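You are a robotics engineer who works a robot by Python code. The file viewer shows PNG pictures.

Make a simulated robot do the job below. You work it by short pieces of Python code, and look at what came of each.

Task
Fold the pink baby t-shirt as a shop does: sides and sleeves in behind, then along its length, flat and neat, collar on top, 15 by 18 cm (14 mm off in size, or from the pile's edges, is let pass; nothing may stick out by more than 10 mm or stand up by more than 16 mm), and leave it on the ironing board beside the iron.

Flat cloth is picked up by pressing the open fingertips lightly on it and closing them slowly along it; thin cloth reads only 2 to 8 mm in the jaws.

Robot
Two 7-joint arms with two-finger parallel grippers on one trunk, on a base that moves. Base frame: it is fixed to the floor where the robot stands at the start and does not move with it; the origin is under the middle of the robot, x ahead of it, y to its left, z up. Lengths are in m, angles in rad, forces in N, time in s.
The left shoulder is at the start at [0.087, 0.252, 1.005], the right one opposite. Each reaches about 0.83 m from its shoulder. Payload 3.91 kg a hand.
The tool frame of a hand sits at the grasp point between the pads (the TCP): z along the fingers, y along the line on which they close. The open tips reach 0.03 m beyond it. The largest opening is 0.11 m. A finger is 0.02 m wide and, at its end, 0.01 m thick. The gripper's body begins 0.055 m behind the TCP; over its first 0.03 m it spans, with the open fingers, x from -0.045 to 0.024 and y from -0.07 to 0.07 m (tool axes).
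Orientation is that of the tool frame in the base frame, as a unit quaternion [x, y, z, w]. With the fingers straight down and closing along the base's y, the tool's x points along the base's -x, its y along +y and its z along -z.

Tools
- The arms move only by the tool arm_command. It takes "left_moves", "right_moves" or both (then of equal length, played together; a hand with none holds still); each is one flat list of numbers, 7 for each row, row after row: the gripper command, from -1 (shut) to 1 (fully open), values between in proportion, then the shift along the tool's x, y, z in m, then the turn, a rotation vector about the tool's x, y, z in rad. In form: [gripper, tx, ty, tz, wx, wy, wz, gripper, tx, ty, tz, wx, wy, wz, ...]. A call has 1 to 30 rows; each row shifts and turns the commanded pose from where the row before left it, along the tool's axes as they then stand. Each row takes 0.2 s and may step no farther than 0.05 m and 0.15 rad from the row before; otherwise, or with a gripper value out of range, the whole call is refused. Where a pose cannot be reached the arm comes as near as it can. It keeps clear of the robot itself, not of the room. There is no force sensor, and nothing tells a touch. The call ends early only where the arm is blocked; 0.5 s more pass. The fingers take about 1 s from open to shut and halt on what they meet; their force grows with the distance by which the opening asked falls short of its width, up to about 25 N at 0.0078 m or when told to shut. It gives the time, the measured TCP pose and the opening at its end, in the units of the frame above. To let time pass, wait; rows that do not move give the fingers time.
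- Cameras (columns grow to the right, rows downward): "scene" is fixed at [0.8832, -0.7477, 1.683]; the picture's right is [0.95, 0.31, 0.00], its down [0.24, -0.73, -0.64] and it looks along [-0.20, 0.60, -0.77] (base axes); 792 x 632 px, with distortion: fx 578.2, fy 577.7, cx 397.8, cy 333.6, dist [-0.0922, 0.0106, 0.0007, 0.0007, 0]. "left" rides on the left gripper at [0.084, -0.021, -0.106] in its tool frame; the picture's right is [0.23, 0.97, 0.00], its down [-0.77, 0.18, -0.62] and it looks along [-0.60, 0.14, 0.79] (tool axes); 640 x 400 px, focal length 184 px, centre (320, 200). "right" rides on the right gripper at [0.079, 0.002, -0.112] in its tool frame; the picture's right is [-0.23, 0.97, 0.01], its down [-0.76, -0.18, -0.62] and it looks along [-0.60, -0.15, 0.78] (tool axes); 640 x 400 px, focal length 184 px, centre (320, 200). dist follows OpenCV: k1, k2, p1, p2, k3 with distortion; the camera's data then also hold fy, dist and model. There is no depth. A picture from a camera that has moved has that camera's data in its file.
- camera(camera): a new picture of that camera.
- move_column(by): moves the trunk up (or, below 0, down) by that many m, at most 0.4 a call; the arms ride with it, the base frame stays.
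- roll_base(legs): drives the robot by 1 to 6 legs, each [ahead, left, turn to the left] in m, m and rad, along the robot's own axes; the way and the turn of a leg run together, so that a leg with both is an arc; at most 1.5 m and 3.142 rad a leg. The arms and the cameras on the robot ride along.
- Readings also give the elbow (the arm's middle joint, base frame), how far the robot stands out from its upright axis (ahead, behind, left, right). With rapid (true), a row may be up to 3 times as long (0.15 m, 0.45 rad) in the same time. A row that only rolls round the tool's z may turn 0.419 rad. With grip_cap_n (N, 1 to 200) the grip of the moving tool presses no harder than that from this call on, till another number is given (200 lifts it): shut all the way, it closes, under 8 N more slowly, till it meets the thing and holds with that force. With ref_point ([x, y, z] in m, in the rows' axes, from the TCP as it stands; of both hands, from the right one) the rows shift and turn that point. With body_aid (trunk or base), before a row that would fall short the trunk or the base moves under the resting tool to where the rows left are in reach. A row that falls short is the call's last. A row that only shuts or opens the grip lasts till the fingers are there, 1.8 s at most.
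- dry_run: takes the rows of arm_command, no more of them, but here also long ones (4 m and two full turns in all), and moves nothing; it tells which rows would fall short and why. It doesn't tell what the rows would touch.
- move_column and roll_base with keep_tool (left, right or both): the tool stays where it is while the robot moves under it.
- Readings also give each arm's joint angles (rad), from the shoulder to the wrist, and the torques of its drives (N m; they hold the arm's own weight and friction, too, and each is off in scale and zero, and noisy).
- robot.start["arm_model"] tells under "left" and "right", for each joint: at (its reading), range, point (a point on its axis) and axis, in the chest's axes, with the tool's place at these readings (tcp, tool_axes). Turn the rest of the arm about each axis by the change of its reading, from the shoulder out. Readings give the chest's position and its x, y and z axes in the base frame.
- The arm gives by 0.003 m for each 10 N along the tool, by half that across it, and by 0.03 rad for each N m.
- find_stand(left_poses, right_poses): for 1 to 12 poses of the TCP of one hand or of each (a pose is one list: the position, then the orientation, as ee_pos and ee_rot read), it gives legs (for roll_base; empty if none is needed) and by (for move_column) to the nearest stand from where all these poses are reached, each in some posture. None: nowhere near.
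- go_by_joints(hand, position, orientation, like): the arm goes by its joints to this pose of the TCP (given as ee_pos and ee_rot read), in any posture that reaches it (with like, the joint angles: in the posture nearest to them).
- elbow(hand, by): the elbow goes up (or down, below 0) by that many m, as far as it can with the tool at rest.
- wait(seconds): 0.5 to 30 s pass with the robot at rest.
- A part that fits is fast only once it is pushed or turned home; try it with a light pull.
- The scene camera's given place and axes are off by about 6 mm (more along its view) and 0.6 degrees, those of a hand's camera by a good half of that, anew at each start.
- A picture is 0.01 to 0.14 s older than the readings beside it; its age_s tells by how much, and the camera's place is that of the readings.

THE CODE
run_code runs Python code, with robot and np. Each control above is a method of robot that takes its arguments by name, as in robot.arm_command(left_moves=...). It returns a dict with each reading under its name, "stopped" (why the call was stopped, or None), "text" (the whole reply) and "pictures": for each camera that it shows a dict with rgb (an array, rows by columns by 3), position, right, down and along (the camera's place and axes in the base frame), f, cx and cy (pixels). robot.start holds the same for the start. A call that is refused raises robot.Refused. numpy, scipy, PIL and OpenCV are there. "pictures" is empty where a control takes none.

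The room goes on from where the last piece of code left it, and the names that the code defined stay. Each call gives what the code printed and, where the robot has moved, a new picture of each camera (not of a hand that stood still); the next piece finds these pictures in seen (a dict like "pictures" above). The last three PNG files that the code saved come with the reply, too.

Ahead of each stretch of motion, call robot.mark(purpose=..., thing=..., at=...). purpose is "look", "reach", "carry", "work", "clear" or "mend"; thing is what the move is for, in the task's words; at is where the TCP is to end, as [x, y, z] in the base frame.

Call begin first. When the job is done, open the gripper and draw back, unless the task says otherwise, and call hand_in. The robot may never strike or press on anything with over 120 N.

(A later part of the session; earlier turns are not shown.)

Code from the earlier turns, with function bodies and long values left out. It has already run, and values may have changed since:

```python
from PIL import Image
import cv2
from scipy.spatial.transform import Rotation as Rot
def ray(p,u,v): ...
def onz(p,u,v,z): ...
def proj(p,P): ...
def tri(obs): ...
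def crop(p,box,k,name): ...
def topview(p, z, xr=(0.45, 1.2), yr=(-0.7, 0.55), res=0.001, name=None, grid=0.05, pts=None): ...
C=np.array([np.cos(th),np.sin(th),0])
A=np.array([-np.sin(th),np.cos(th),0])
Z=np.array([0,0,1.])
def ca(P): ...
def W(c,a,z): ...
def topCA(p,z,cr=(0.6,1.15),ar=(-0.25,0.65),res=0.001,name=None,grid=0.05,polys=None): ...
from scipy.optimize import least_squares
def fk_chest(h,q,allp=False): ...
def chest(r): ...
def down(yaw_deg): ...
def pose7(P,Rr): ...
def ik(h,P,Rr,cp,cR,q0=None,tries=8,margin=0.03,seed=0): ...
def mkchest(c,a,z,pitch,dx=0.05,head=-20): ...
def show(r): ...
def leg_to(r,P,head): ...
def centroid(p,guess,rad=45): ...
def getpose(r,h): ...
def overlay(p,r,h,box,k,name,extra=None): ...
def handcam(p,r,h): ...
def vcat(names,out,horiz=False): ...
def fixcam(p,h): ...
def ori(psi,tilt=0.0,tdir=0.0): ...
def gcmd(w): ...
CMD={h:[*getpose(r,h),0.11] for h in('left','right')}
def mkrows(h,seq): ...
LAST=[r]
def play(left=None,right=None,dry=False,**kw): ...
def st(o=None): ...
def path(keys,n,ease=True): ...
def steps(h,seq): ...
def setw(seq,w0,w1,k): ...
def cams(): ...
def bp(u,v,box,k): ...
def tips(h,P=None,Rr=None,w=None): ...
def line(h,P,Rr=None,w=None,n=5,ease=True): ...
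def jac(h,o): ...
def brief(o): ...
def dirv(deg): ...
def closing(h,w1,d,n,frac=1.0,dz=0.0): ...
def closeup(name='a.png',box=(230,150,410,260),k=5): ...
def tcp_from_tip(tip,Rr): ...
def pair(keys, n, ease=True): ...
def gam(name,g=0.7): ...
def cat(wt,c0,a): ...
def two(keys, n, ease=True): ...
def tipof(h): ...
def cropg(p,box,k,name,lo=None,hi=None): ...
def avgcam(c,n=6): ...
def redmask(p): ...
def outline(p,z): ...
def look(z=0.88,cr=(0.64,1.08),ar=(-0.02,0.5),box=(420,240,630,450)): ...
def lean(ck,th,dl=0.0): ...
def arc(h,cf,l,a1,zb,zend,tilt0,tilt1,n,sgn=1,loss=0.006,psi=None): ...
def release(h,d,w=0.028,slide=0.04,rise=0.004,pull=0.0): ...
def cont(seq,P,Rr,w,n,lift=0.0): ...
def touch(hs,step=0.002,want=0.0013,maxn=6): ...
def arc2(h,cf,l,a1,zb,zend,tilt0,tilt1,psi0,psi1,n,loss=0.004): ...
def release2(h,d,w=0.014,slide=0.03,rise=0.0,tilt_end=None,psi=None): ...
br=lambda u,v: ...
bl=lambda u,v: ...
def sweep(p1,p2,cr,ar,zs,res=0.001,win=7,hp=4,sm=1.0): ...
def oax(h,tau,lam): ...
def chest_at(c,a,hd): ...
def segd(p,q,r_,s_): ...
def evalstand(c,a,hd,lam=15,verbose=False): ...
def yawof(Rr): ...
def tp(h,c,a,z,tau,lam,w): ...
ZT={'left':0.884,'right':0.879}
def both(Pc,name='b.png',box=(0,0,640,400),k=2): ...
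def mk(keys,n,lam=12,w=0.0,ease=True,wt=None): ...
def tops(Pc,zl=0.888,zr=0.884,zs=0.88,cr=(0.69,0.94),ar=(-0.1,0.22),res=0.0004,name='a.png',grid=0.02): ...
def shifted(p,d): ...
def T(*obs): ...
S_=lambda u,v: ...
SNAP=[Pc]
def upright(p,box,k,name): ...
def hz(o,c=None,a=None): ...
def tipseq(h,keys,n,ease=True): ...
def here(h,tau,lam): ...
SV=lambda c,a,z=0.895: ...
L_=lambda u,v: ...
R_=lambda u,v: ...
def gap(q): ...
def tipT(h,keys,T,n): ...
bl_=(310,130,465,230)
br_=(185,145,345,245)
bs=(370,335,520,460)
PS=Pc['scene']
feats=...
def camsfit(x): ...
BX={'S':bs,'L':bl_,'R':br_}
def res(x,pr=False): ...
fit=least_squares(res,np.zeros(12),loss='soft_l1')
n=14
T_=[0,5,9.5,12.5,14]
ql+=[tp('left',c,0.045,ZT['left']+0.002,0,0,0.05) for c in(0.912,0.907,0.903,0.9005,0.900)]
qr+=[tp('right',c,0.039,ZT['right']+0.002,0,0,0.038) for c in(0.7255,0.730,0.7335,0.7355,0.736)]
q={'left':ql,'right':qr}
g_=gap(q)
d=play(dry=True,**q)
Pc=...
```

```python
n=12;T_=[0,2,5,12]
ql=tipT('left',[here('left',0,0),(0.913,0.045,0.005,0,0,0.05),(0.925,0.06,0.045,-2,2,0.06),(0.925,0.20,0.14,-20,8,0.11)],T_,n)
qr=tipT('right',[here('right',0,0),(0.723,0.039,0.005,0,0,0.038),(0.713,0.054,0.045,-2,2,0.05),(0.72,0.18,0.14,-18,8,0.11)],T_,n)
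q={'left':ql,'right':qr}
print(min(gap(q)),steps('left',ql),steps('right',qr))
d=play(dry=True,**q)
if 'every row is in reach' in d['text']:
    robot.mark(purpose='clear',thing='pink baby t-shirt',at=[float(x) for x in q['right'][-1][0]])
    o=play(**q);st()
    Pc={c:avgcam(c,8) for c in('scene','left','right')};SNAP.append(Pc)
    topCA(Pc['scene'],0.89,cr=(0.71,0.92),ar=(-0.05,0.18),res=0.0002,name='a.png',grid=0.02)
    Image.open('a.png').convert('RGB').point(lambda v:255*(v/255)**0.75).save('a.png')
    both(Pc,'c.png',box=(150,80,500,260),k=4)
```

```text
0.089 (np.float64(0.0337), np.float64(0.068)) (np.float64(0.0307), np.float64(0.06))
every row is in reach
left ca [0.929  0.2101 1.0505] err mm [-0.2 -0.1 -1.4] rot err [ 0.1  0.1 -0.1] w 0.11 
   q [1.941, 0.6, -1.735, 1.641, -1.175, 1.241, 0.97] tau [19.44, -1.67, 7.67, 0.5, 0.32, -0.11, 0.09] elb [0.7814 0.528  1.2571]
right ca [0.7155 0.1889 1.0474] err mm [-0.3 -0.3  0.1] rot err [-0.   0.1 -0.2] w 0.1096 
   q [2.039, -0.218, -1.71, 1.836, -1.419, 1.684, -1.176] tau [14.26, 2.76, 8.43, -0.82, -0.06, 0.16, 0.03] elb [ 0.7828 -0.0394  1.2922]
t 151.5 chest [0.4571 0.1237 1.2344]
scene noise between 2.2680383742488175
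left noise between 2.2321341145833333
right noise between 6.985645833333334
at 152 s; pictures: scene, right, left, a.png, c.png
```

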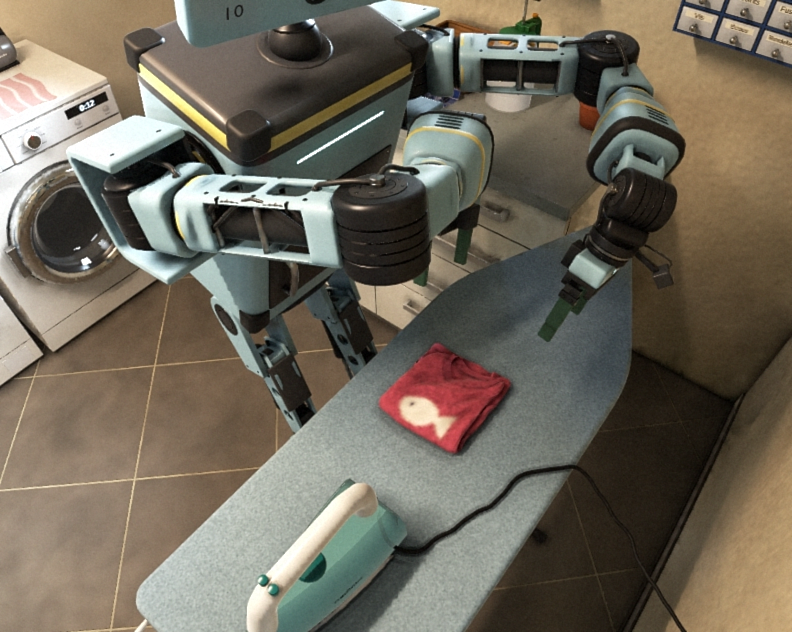

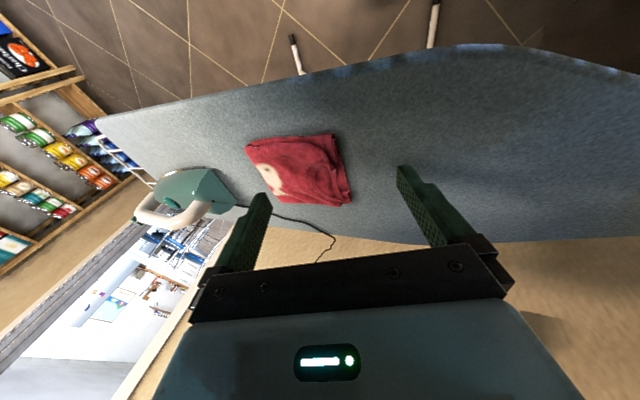

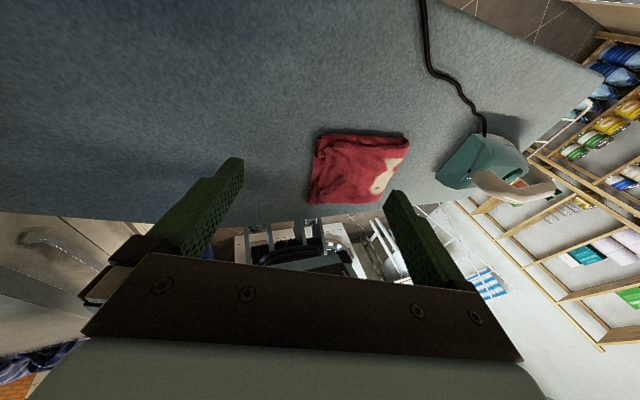

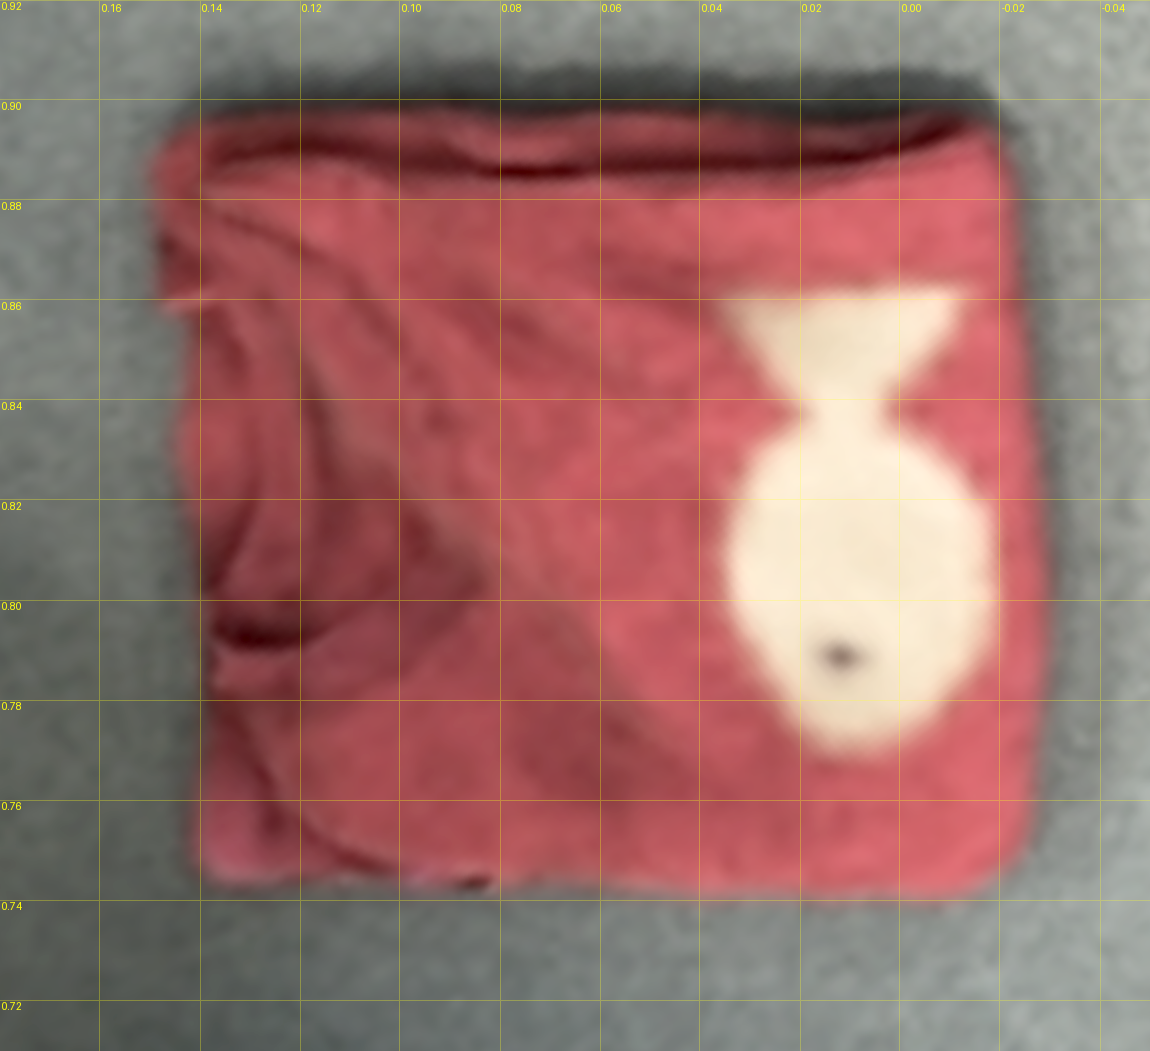

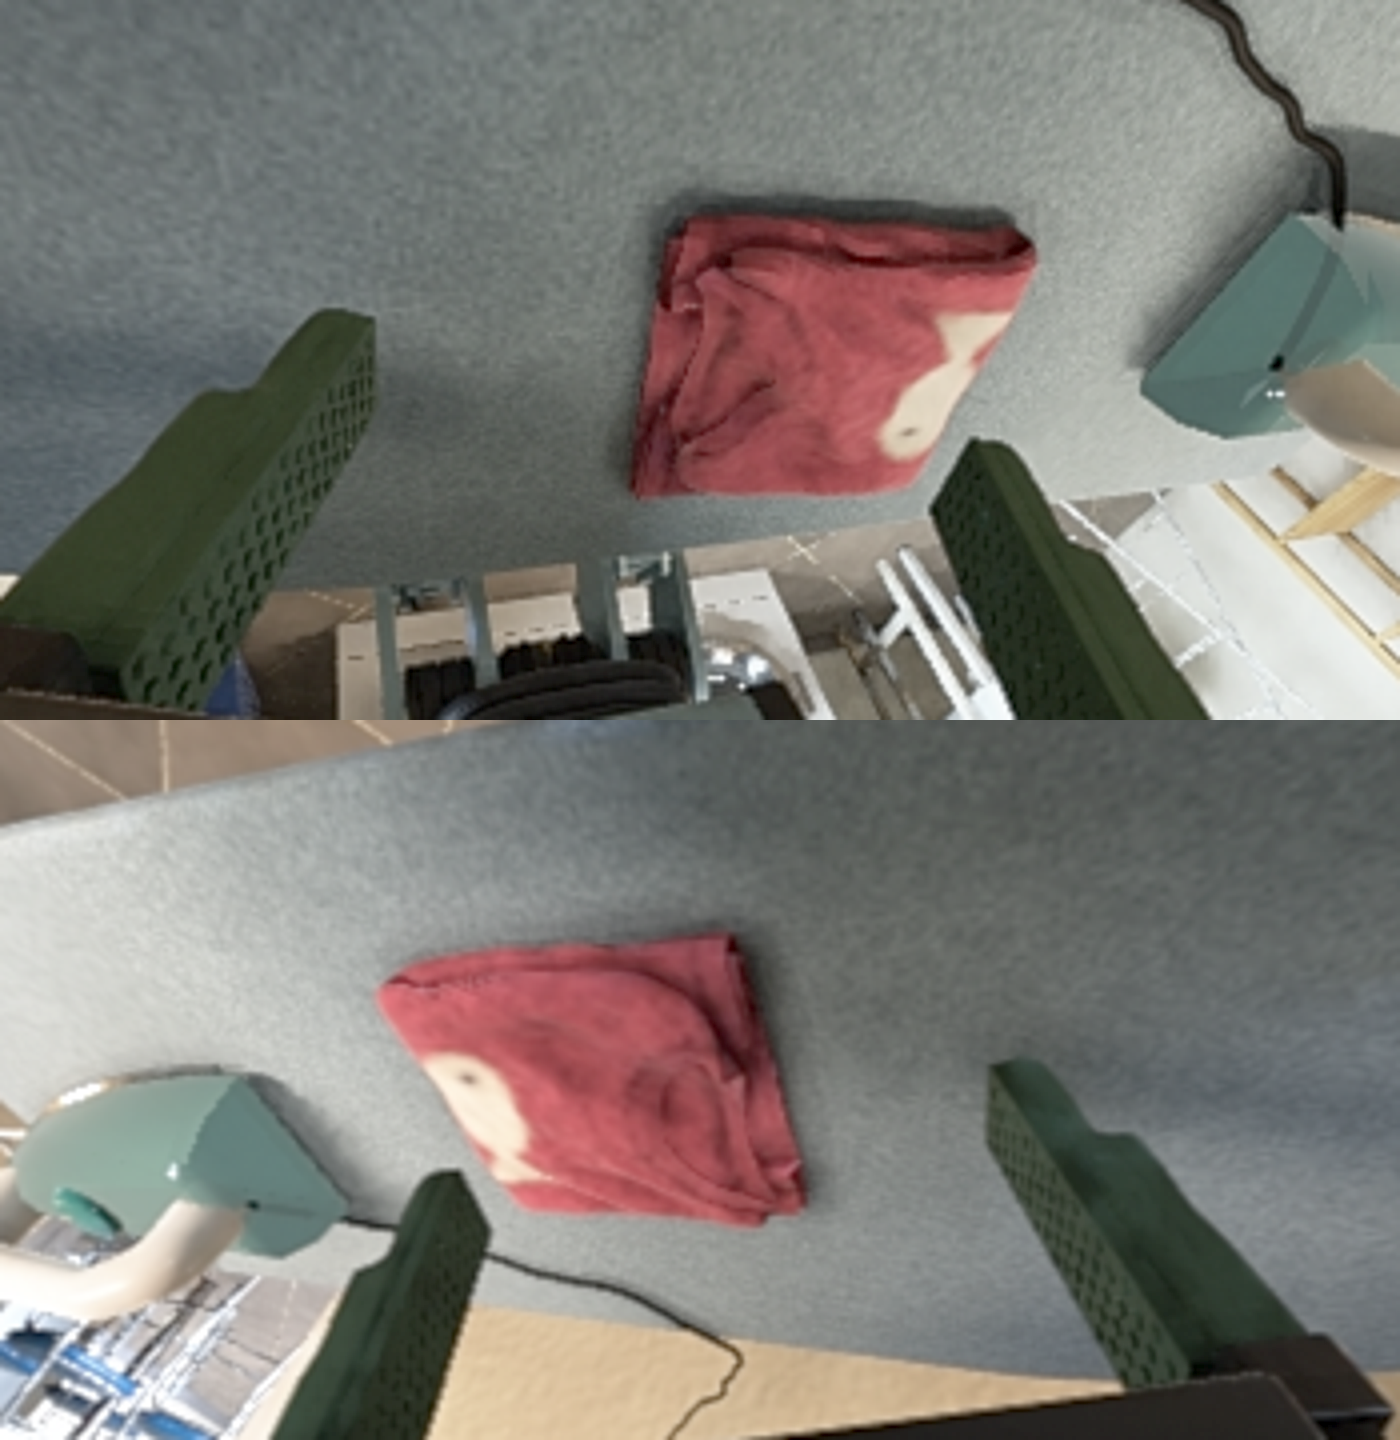

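```python
def mask(p):
    im=p['rgb'].astype(float);r=(im[...,0]-im[...,1])/(im.sum(2)+15)
    return r
PS=Pc['scene'];PL=shifted(Pc['left'],(0,0,-0.009));PR=shifted(Pc['right'],(0,0,-0.004))
from scipy import ndimage as ndi
cs_=np.arange(0.70,0.94,0.0005);as_=np.arange(-0.07,0.20,0.0005)
CC,AA=np.meshgrid(cs_,as_,indexing='ij')
def sil(p,z):
    uv=proj(p,CC.reshape(-1,1)*C+AA.reshape(-1,1)*A+Z*z)
    v=ndi.map_coordinates(mask(p),[uv[:,1],uv[:,0]],order=1).reshape(CC.shape)
    thr=0.5*np.median(v[(abs(CC-0.82)<0.04)&(abs(AA-0.07)<0.02)])-0.015
    m=v>thr
    fish=(CC>0.76)&(CC<0.88)&(AA>-0.012)&(AA<0.06)
    m=ndi.binary_fill_holes(ndi.binary_closing(m|fish,iterations=3))
    lab,_=ndi.label(m);return lab==lab[240,280]
for nme,ps in(('scene only',[PS]),('all three',[PS,PL,PR])):
  for h_ in(0.006,0.010,0.014):
    m=np.all([sil(p,0.875+h_) for p in ps],0)
    pts=np.c_[CC[m],AA[m]].astype(np.float32)*1000
    (cx_,cy_),(w_,l_),an=cv2.minAreaRect(pts)
    print(nme,'h',h_,'rect %.1f x %.1f ang %.1f fill %.2f'%(w_,l_,an,m.sum()*0.25/(w_*l_)),'c',pts[:,0].min(),pts[:,0].max(),'a',pts[:,1].min(),pts[:,1].max())
ms=sil(PS,0.885);ml=sil(PL,0.881);mr=sil(PR,0.881)
for a_ in(0,0.02,0.04,0.06,0.08,0.10,0.12,0.135):
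    j=np.argmin(abs(as_-a_));print(a_,'scene',cs_[ms[:,j]][[0,-1]].round(4),'left far',cs_[ml[:,j]][-1].round(4),'right near',cs_[mr[:,j]][0].round(4))
for c_ in(0.755,0.78,0.80,0.82,0.84,0.86,0.88):
    i=np.argmin(abs(cs_-c_));print(c_,'scene',as_[ms[i]][[0,-1]].round(4),'left hem',as_[ml[i]][-1].round(4),'right hem',as_[mr[i]][-1].round(4))
s0=robot.start['pictures']['scene']['rgb']
I=Image.new('RGB',(792*2,632));I.paste(Image.fromarray(s0),(0,0));I.paste(Image.fromarray(PS['rgb']),(792,0));I.save('b.png')
bl_=(300,125,420,212);br_=(238,125,358,212)
upright(Pc['left'],bl_,10,'a.png');upright(Pc['right'],br_,10,'c.png')
```

```text
scene only h 0.006 rect 181.5 x 160.5 ang 90.0 fill 0.92 c 736.5 897.0 a -25.5 156.0
scene only h 0.01 rect 180.5 x 159.5 ang 90.0 fill 0.93 c 738.5 898.0 a -27.5 153.0
scene only h 0.014 rect 181.0 x 158.0 ang 89.3 fill 0.92 c 740.0 899.0 a -29.5 150.5
all three h 0.006 rect 160.4 x 170.9 ang 2.0 fill 0.91 c 739.0 897.0 a -22.0 153.5
all three h 0.01 rect 166.1 x 168.5 ang 4.2 fill 0.87 c 738.5 898.0 a -24.5 153.0
all three h 0.014 rect 165.2 x 165.1 ang 3.7 fill 0.85 c 740.5 898.0 a -23.0 150.5
0 scene [0.7385 0.896 ] left far 0.9015 right near 0.743
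0.02 scene [0.739  0.8945] left far 0.899 right near 0.7405
0.04 scene [0.739 0.897] left far 0.9 right near 0.7395
0.06 scene [0.741  0.8975] left far 0.9005 right near 0.74
0.08 scene [0.741 0.896] left far 0.899 right near 0.74
0.1 scene [0.7415 0.8975] left far 0.9 right near 0.742
0.12 scene [0.742  0.8975] left far 0.9 right near 0.741
0.135 scene [0.7415 0.896 ] left far 0.899 right near 0.74
0.755 scene [-0.024   0.1445] left hem 0.143 right hem 0.1495
0.78 scene [-0.0265  0.1425] left hem 0.1455 right hem 0.1515
0.8 scene [-0.0275  0.1435] left hem 0.1475 right hem 0.153
0.82 scene [-0.026   0.1465] left hem 0.1495 right hem 0.1545
0.84 scene [-0.024   0.1465] left hem 0.15 right hem 0.156
0.86 scene [-0.022   0.1515] left hem 0.1515 right hem 0.1575
0.88 scene [-0.021   0.1525] left hem 0.1525 right hem 0.157
at 152 s; pictures: b.png, a.png, c.png
```

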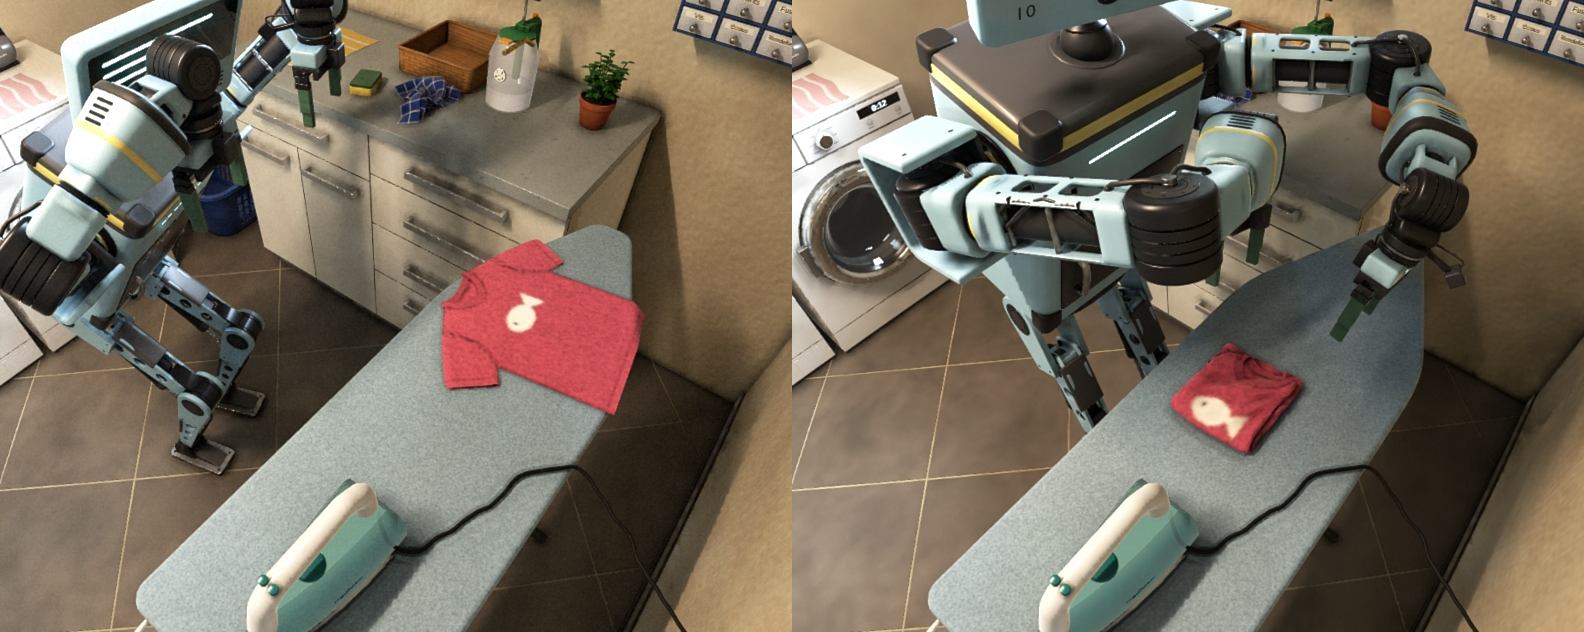

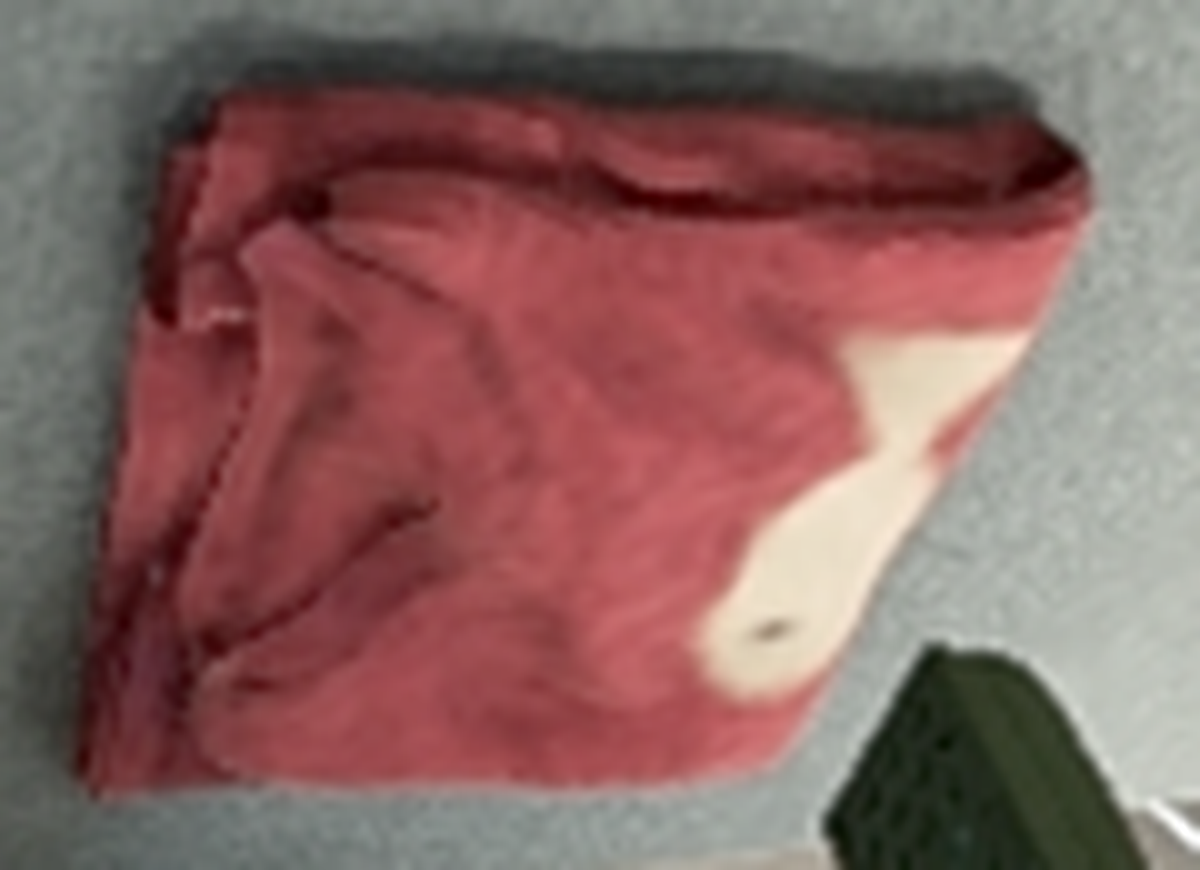

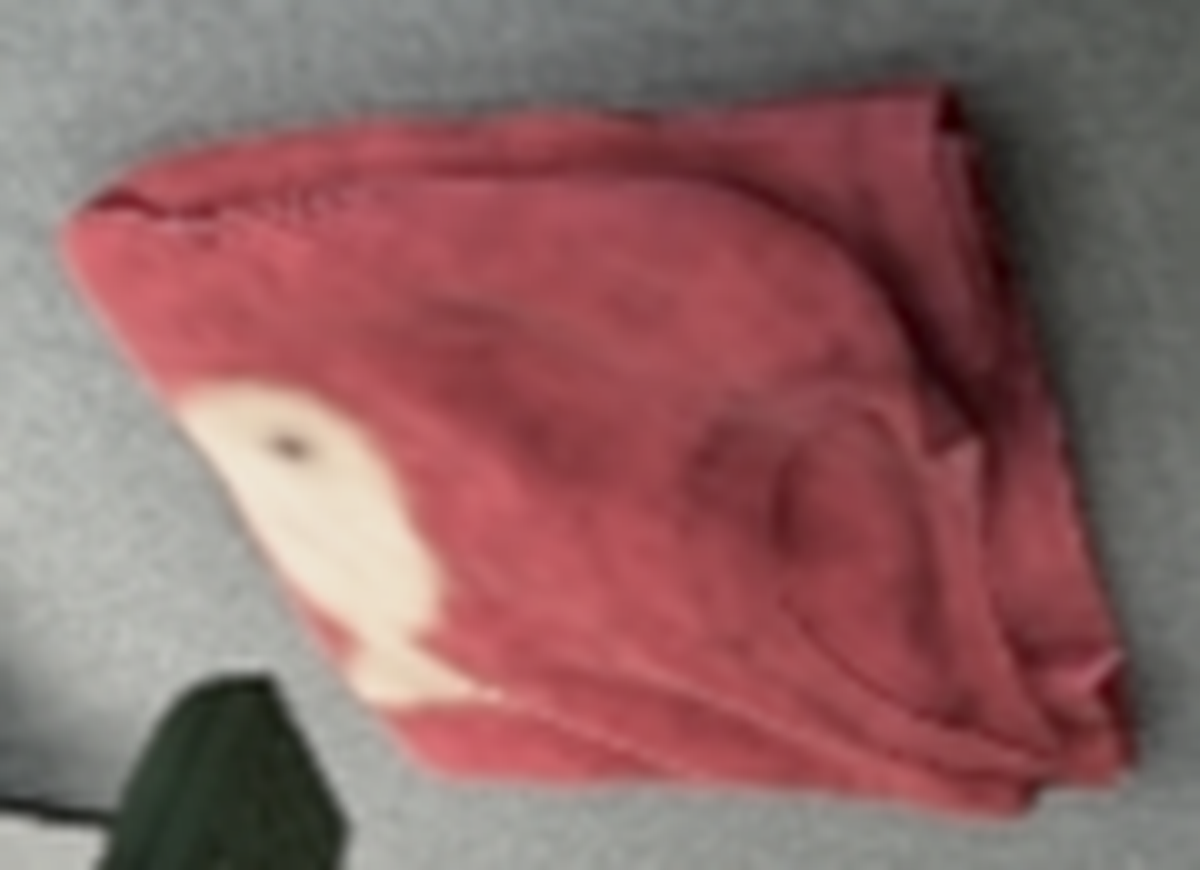

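```python
cs_=np.arange(0.70,0.94,0.001);as_=np.arange(-0.07,0.20,0.001)
CC,AA=np.meshgrid(cs_,as_,indexing='ij')
def warp(p,z):
    uv=proj(p,CC.reshape(-1,1)*C+AA.reshape(-1,1)*A+Z*z)
    g=p['rgb'].astype(float)
    f=lambda ch:ndi.map_coordinates(ch,[uv[:,1],uv[:,0]],order=1).reshape(CC.shape)
    return f(np.log(g.sum(2)+10))
def bpass(x,s1=1.3,s2=6): return ndi.gaussian_filter(x,s1)-ndi.gaussian_filter(x,s2)
def ncc(x,y,s=7):
    G=lambda v:ndi.gaussian_filter(v,s)
    return G(x*y)/np.sqrt(G(x*x)*G(y*y)+1e-12)
hs=np.arange(-0.008,0.042,0.001)
V={}
for nme,h,zb in(('L','left',0.884),('R','right',0.879)):
    V[nme]=np.array([ncc(bpass(warp(SNAP[2][h],zb+x)),bpass(warp(SNAP[3][h],zb+x))) for x in hs])
np.set_printoptions(linewidth=200)
ai=[np.argmin(abs(as_-a)) for a in(-0.01,0.01,0.03,0.05,0.07,0.09,0.11,0.13,0.18)]
ci=[np.argmin(abs(cs_-c)) for c in(0.925,0.88,0.86,0.84,0.82,0.80,0.78,0.76,0.715)]
for nme in V:
    Hm=hs[V[nme].argmax(0)]*1000;Qm=V[nme].max(0)
    print(nme,'   a:',as_[ai].round(2))
    for i in ci:print('%.3f'%cs_[i],' '.join('%3d(%.2f)'%(Hm[i,j],Qm[i,j]) for j in ai))
```

```text
L    a: [-0.01  0.01  0.03  0.05  0.07  0.09  0.11  0.13  0.18]
0.925   2(0.93)   1(0.95)   2(0.95)   2(0.93)   1(0.73)  -2(0.78)   2(0.94)   4(0.96)   9(0.72)
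0.880  24(0.82)  13(0.76)  24(0.87)  20(0.92)  12(0.85)  11(0.91)  20(0.90)  19(0.78)  23(0.84)
0.860  23(0.97)  25(0.89)  30(0.92)  28(0.89)  26(0.90)   2(0.76)  13(0.73)  18(0.75)   2(0.66)
0.840  23(0.86)  27(0.86)  28(0.91)  28(0.92)  30(0.74)  30(0.46)   6(0.27)  13(0.81)  -1(0.76)
0.820  20(0.86)  26(0.74)  28(0.94)  28(0.87)  21(0.37)  26(0.17)   4(0.36)  13(0.86)  27(0.72)
0.800  24(0.87)  26(0.95)  27(0.91)  35(0.63)  41(0.41)  -8(0.47)   1(0.25)  23(0.66)  -1(0.66)
0.780  26(0.88)  25(0.92)  22(0.55)  28(0.58)  -6(0.17)  30(0.26)  18(0.31)  21(0.73)  -2(0.65)
0.760  24(0.65)  28(0.22)  18(0.35)  23(0.29)  41(0.19)  19(0.31)  12(0.43)  13(0.68)  -1(0.63)
0.715  30(0.53)  20(0.14)  38(0.54)  41(0.30)  -6(0.21)  -1(0.43)  -1(0.37)  -2(0.46)  39(0.58)
R    a: [-0.01  0.01  0.03  0.05  0.07  0.09  0.11  0.13  0.18]
0.925  28(0.33)  30(0.29)  41(0.18)  20(0.05)  15(0.12)   1(0.37)  -7(0.34)  28(0.38)   2(0.84)
0.880  18(0.47)  23(0.92)  26(0.48)  -1(0.30)  13(0.36)  20(0.24)  24(0.31)  23(0.83)   1(0.82)
0.860  20(0.79)  23(0.93)  26(0.75)   4(0.40)   2(0.38)  -3(0.54)  25(0.37)  23(0.87)   2(0.83)
0.840  23(0.89)  25(0.93)  26(0.80)  28(0.90)  28(0.53)   2(0.45)   6(0.50)  15(0.88)   6(0.81)
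0.820  19(0.93)  24(0.80)  28(0.96)  28(0.92)  30(0.74)  11(0.64)   9(0.59)  15(0.87)   6(0.70)
0.800  21(0.77)  24(0.87)  27(0.97)  28(0.97)  27(0.92)  16(0.75)  16(0.68)  20(0.35)   6(0.73)
0.780  24(0.85)  26(0.97)  25(0.96)  27(0.91)  22(0.81)  21(0.89)  20(0.80)  23(0.77)   2(0.71)
0.760  25(0.81)  28(0.86)  28(0.81)  26(0.79)  26(0.80)  21(0.85)  16(0.87)  20(0.91)   4(0.86)
0.715  -1(0.95)   0(0.97)   0(0.95)   1(0.97)   2(0.92)   2(0.94)   2(0.91)   4(0.88)   6(0.75)
at 152 s; pictures: none, as the robot has not moved
```

```python
n=14;T_=[0,6,10.5,14]
ql=tipT('left',[here('left',-20,8),(0.875,0.07,0.085,-6,12,0.065),(0.851,0.016,0.045,3,12,0.05),(0.850,0.014,0.018,4,12,0.05)],T_,n)
qr=tipT('right',[here('right',-18,8),(0.752,0.065,0.085,-5,12,0.065),(0.770,0.015,0.045,3,12,0.05),(0.771,0.013,0.018,4,12,0.05)],T_,n)
q={'left':ql,'right':qr}
g_=gap(q);print(min(g_),steps('left',ql),steps('right',qr))
d=play(dry=True,**q)
def press(hs,want=0.0028,step=0.003,maxn=5,hmin=0.004):
    base={'left':-0.0002,'right':0.0004}
    for i in range(maxn):
        o=LAST[0];lag={h:o[h+'_ee_pos'][2]-CMD[h][0][2]-base[h] for h in hs}
        hh={h:ca(tipof(h))[2]-ZT[h] for h in hs}
        print({h:(round(hh[h]*1000,1),round(lag[h]*1000,1)) for h in hs})
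        mv={h:max(0,min(step,(want-lag[h])*1.6,hh[h]-hmin)) for h in hs}
        if all(v<0.001 for v in mv.values()):break
        play(**{h:[(CMD[h][0]-Z*mv[h],CMD[h][1],CMD[h][2])] for h in hs})
if 'every row is in reach' in d['text'] and min(g_)>0.018:
    robot.mark(purpose='work',thing='pink baby t-shirt',at=[float(x) for x in q['right'][-1][0]-Z*0.008])
    o=play(**q);press(('left','right'),step=0.004);st()
    Pc={c:avgcam(c,3) for c in('scene','left','right')}
    cropg(Pc['scene'],(370,330,520,460),8,'b.png')
    both(Pc,'c.png',box=(120,80,520,270),k=3)
```

```text
0.027 (np.float64(0.0305), np.float64(0.047)) (np.float64(0.0265), np.float64(0.045))
every row is in reach
{'left': (np.float64(18.0), np.float64(-0.5)), 'right': (np.float64(18.0), np.float64(0.5))}
{'left': (np.float64(14.0), np.float64(0.0)), 'right': (np.float64(14.4), np.float64(0.3))}
{'left': (np.float64(10.0), np.float64(0.8)), 'right': (np.float64(10.4), np.float64(0.6))}
{'left': (np.float64(6.8), np.float64(2.8)), 'right': (np.float64(6.8), np.float64(2.1))}
{'left': (np.float64(6.8), np.float64(2.9)), 'right': (np.float64(5.7), np.float64(2.7))}
left ca [0.8555 0.0123 0.9228] err mm [-0.8  0.4  2.7] rot err [-0.4  0.3  0.1] w 0.0502 
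   q [1.782, -0.171, -1.922, 1.154, -1.269, 1.349, 1.306] tau [15.86, -1.36, 3.82, 0.63, -0.16, -0.23, 0.04] elb [0.8042 0.2787 1.2049]
right ca [0.7641 0.0107 0.9171] err mm [-0.6 -0.3  3.1] rot err [-0.4  0.2  0.2] w 0.0495 
   q [1.815, 0.539, -2.035, 2.307, -2.138, 1.227, -1.272] tau [11.75, 0.42, 4.04, 1.19, 0.13, -0.09, 0.01] elb [ 0.7601 -0.2874  1.2129]
t 157.0 chest [0.4558 0.1241 1.2346]
scene noise between 2.2641213026893405
left noise between 5.520805989583334
right noise between 11.248171875
at 157 s; pictures: scene, right, left, b.png, c.png
```

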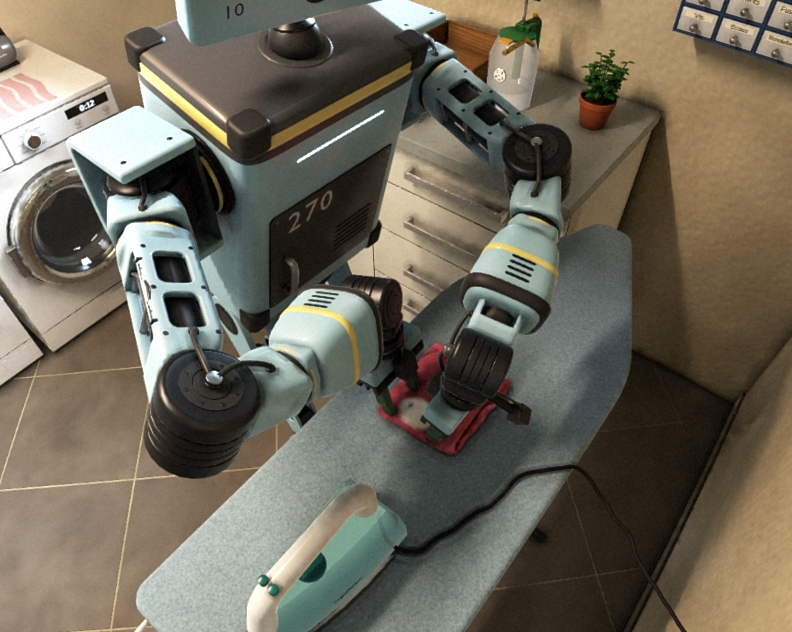

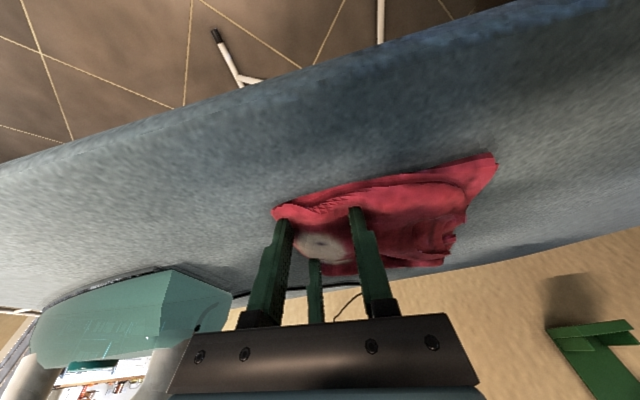

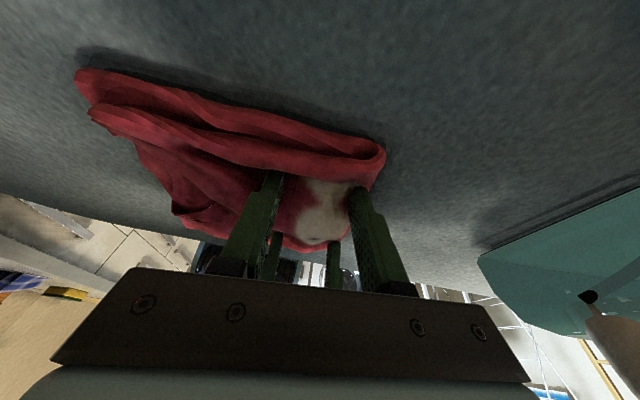

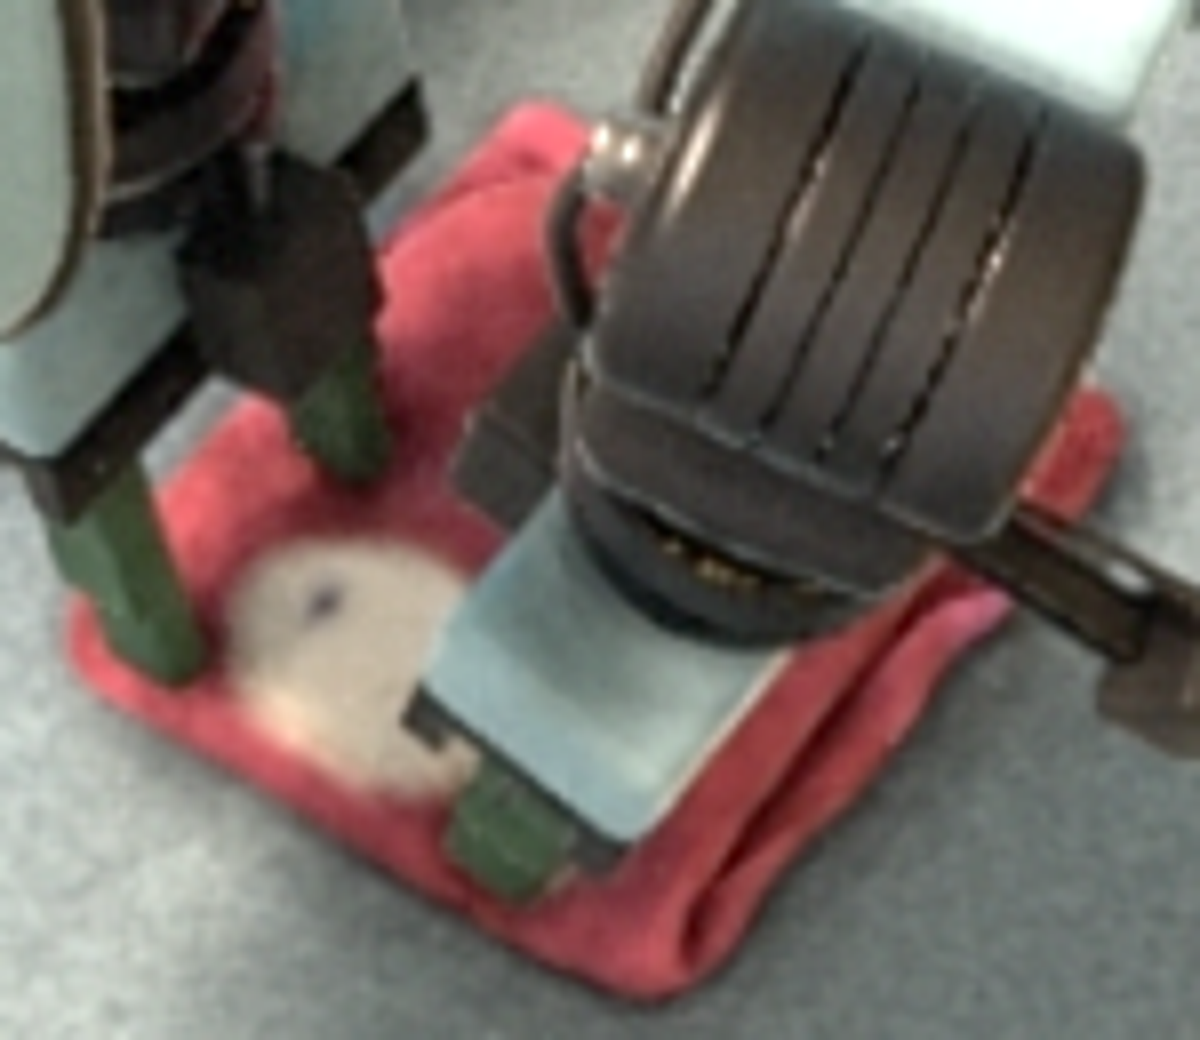

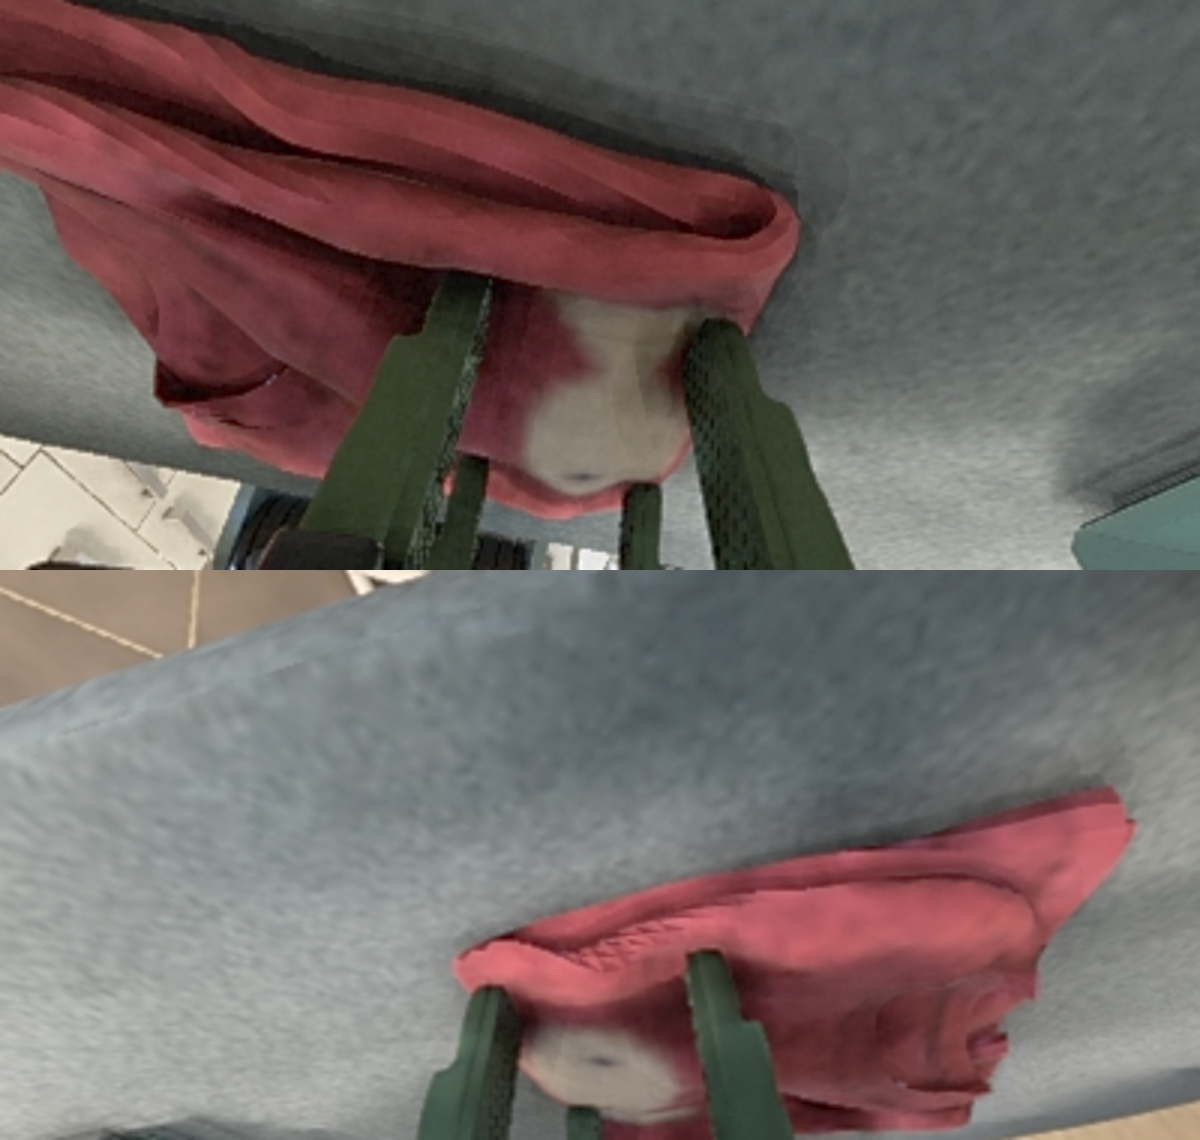

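```python
n=10;T_=[0,2,4,10]
ql=tipT('left',[here('left',4,12),(0.850,0.014,0.022,4,12,0.05),(0.858,0.022,0.048,2,12,0.05),(0.90,0.19,0.062,-20,12,0.11)],T_,n)
qr=tipT('right',[here('right',4,12),(0.771,0.013,0.021,4,12,0.05),(0.773,0.013,0.043,4,12,0.05),(0.810,0.012,0.046,4,5,0.052)],T_,n)
q={'left':ql,'right':qr}
g_=gap(q);print(g_,steps('left',ql),steps('right',qr))
d=play(dry=True,**q)
if 'every row is in reach' in d['text'] and min(g_)>0.018:
    robot.mark(purpose='work',thing='pink baby t-shirt',at=[float(x) for x in q['right'][-1][0]])
    o=play(**q);st()
    Pc={c:avgcam(c,6) for c in('scene','left','right')};SNAP.append(Pc)
    cropg(Pc['scene'],(370,330,520,460),8,'b.png')
    both(Pc,'c.png',box=(220,90,520,260),k=4)
```

```text
[0.027, 0.027, 0.03, 0.033, 0.036, 0.037, 0.037, 0.036, 0.044, 0.088] (np.float64(0.047), np.float64(0.094)) (np.float64(0.013), np.float64(0.034))
every row is in reach
left ca [0.9061 0.2012 0.9728] err mm [-0.1  1.2 -0.8] rot err [-0.  -0.1 -0.1] w 0.11 
   q [1.812, 0.569, -1.796, 1.639, -1.223, 1.147, 0.949] tau [19.54, -1.65, 6.83, 1.26, 0.44, -0.09, 0.09] elb [0.7872 0.5185 1.2189]
right ca [0.8071 0.0104 0.9557] err mm [-0.3  0.5  0.9] rot err [ 0.  -0.1 -0.2] w 0.0517 
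   q [1.906, 0.565, -1.944, 2.152, -1.794, 1.187, -1.545] tau [15.57, -0.47, 7.64, 0.38, -0.06, -0.14, 0.09] elb [ 0.7561 -0.294   1.2429]
t 159.8 chest [0.4565 0.1244 1.2348]
scene noise between 2.2624118292630953
left noise between 4.269266927083334
right noise between 3.1969947916666666
at 160 s; pictures: scene, right, left, b.png, c.png
```

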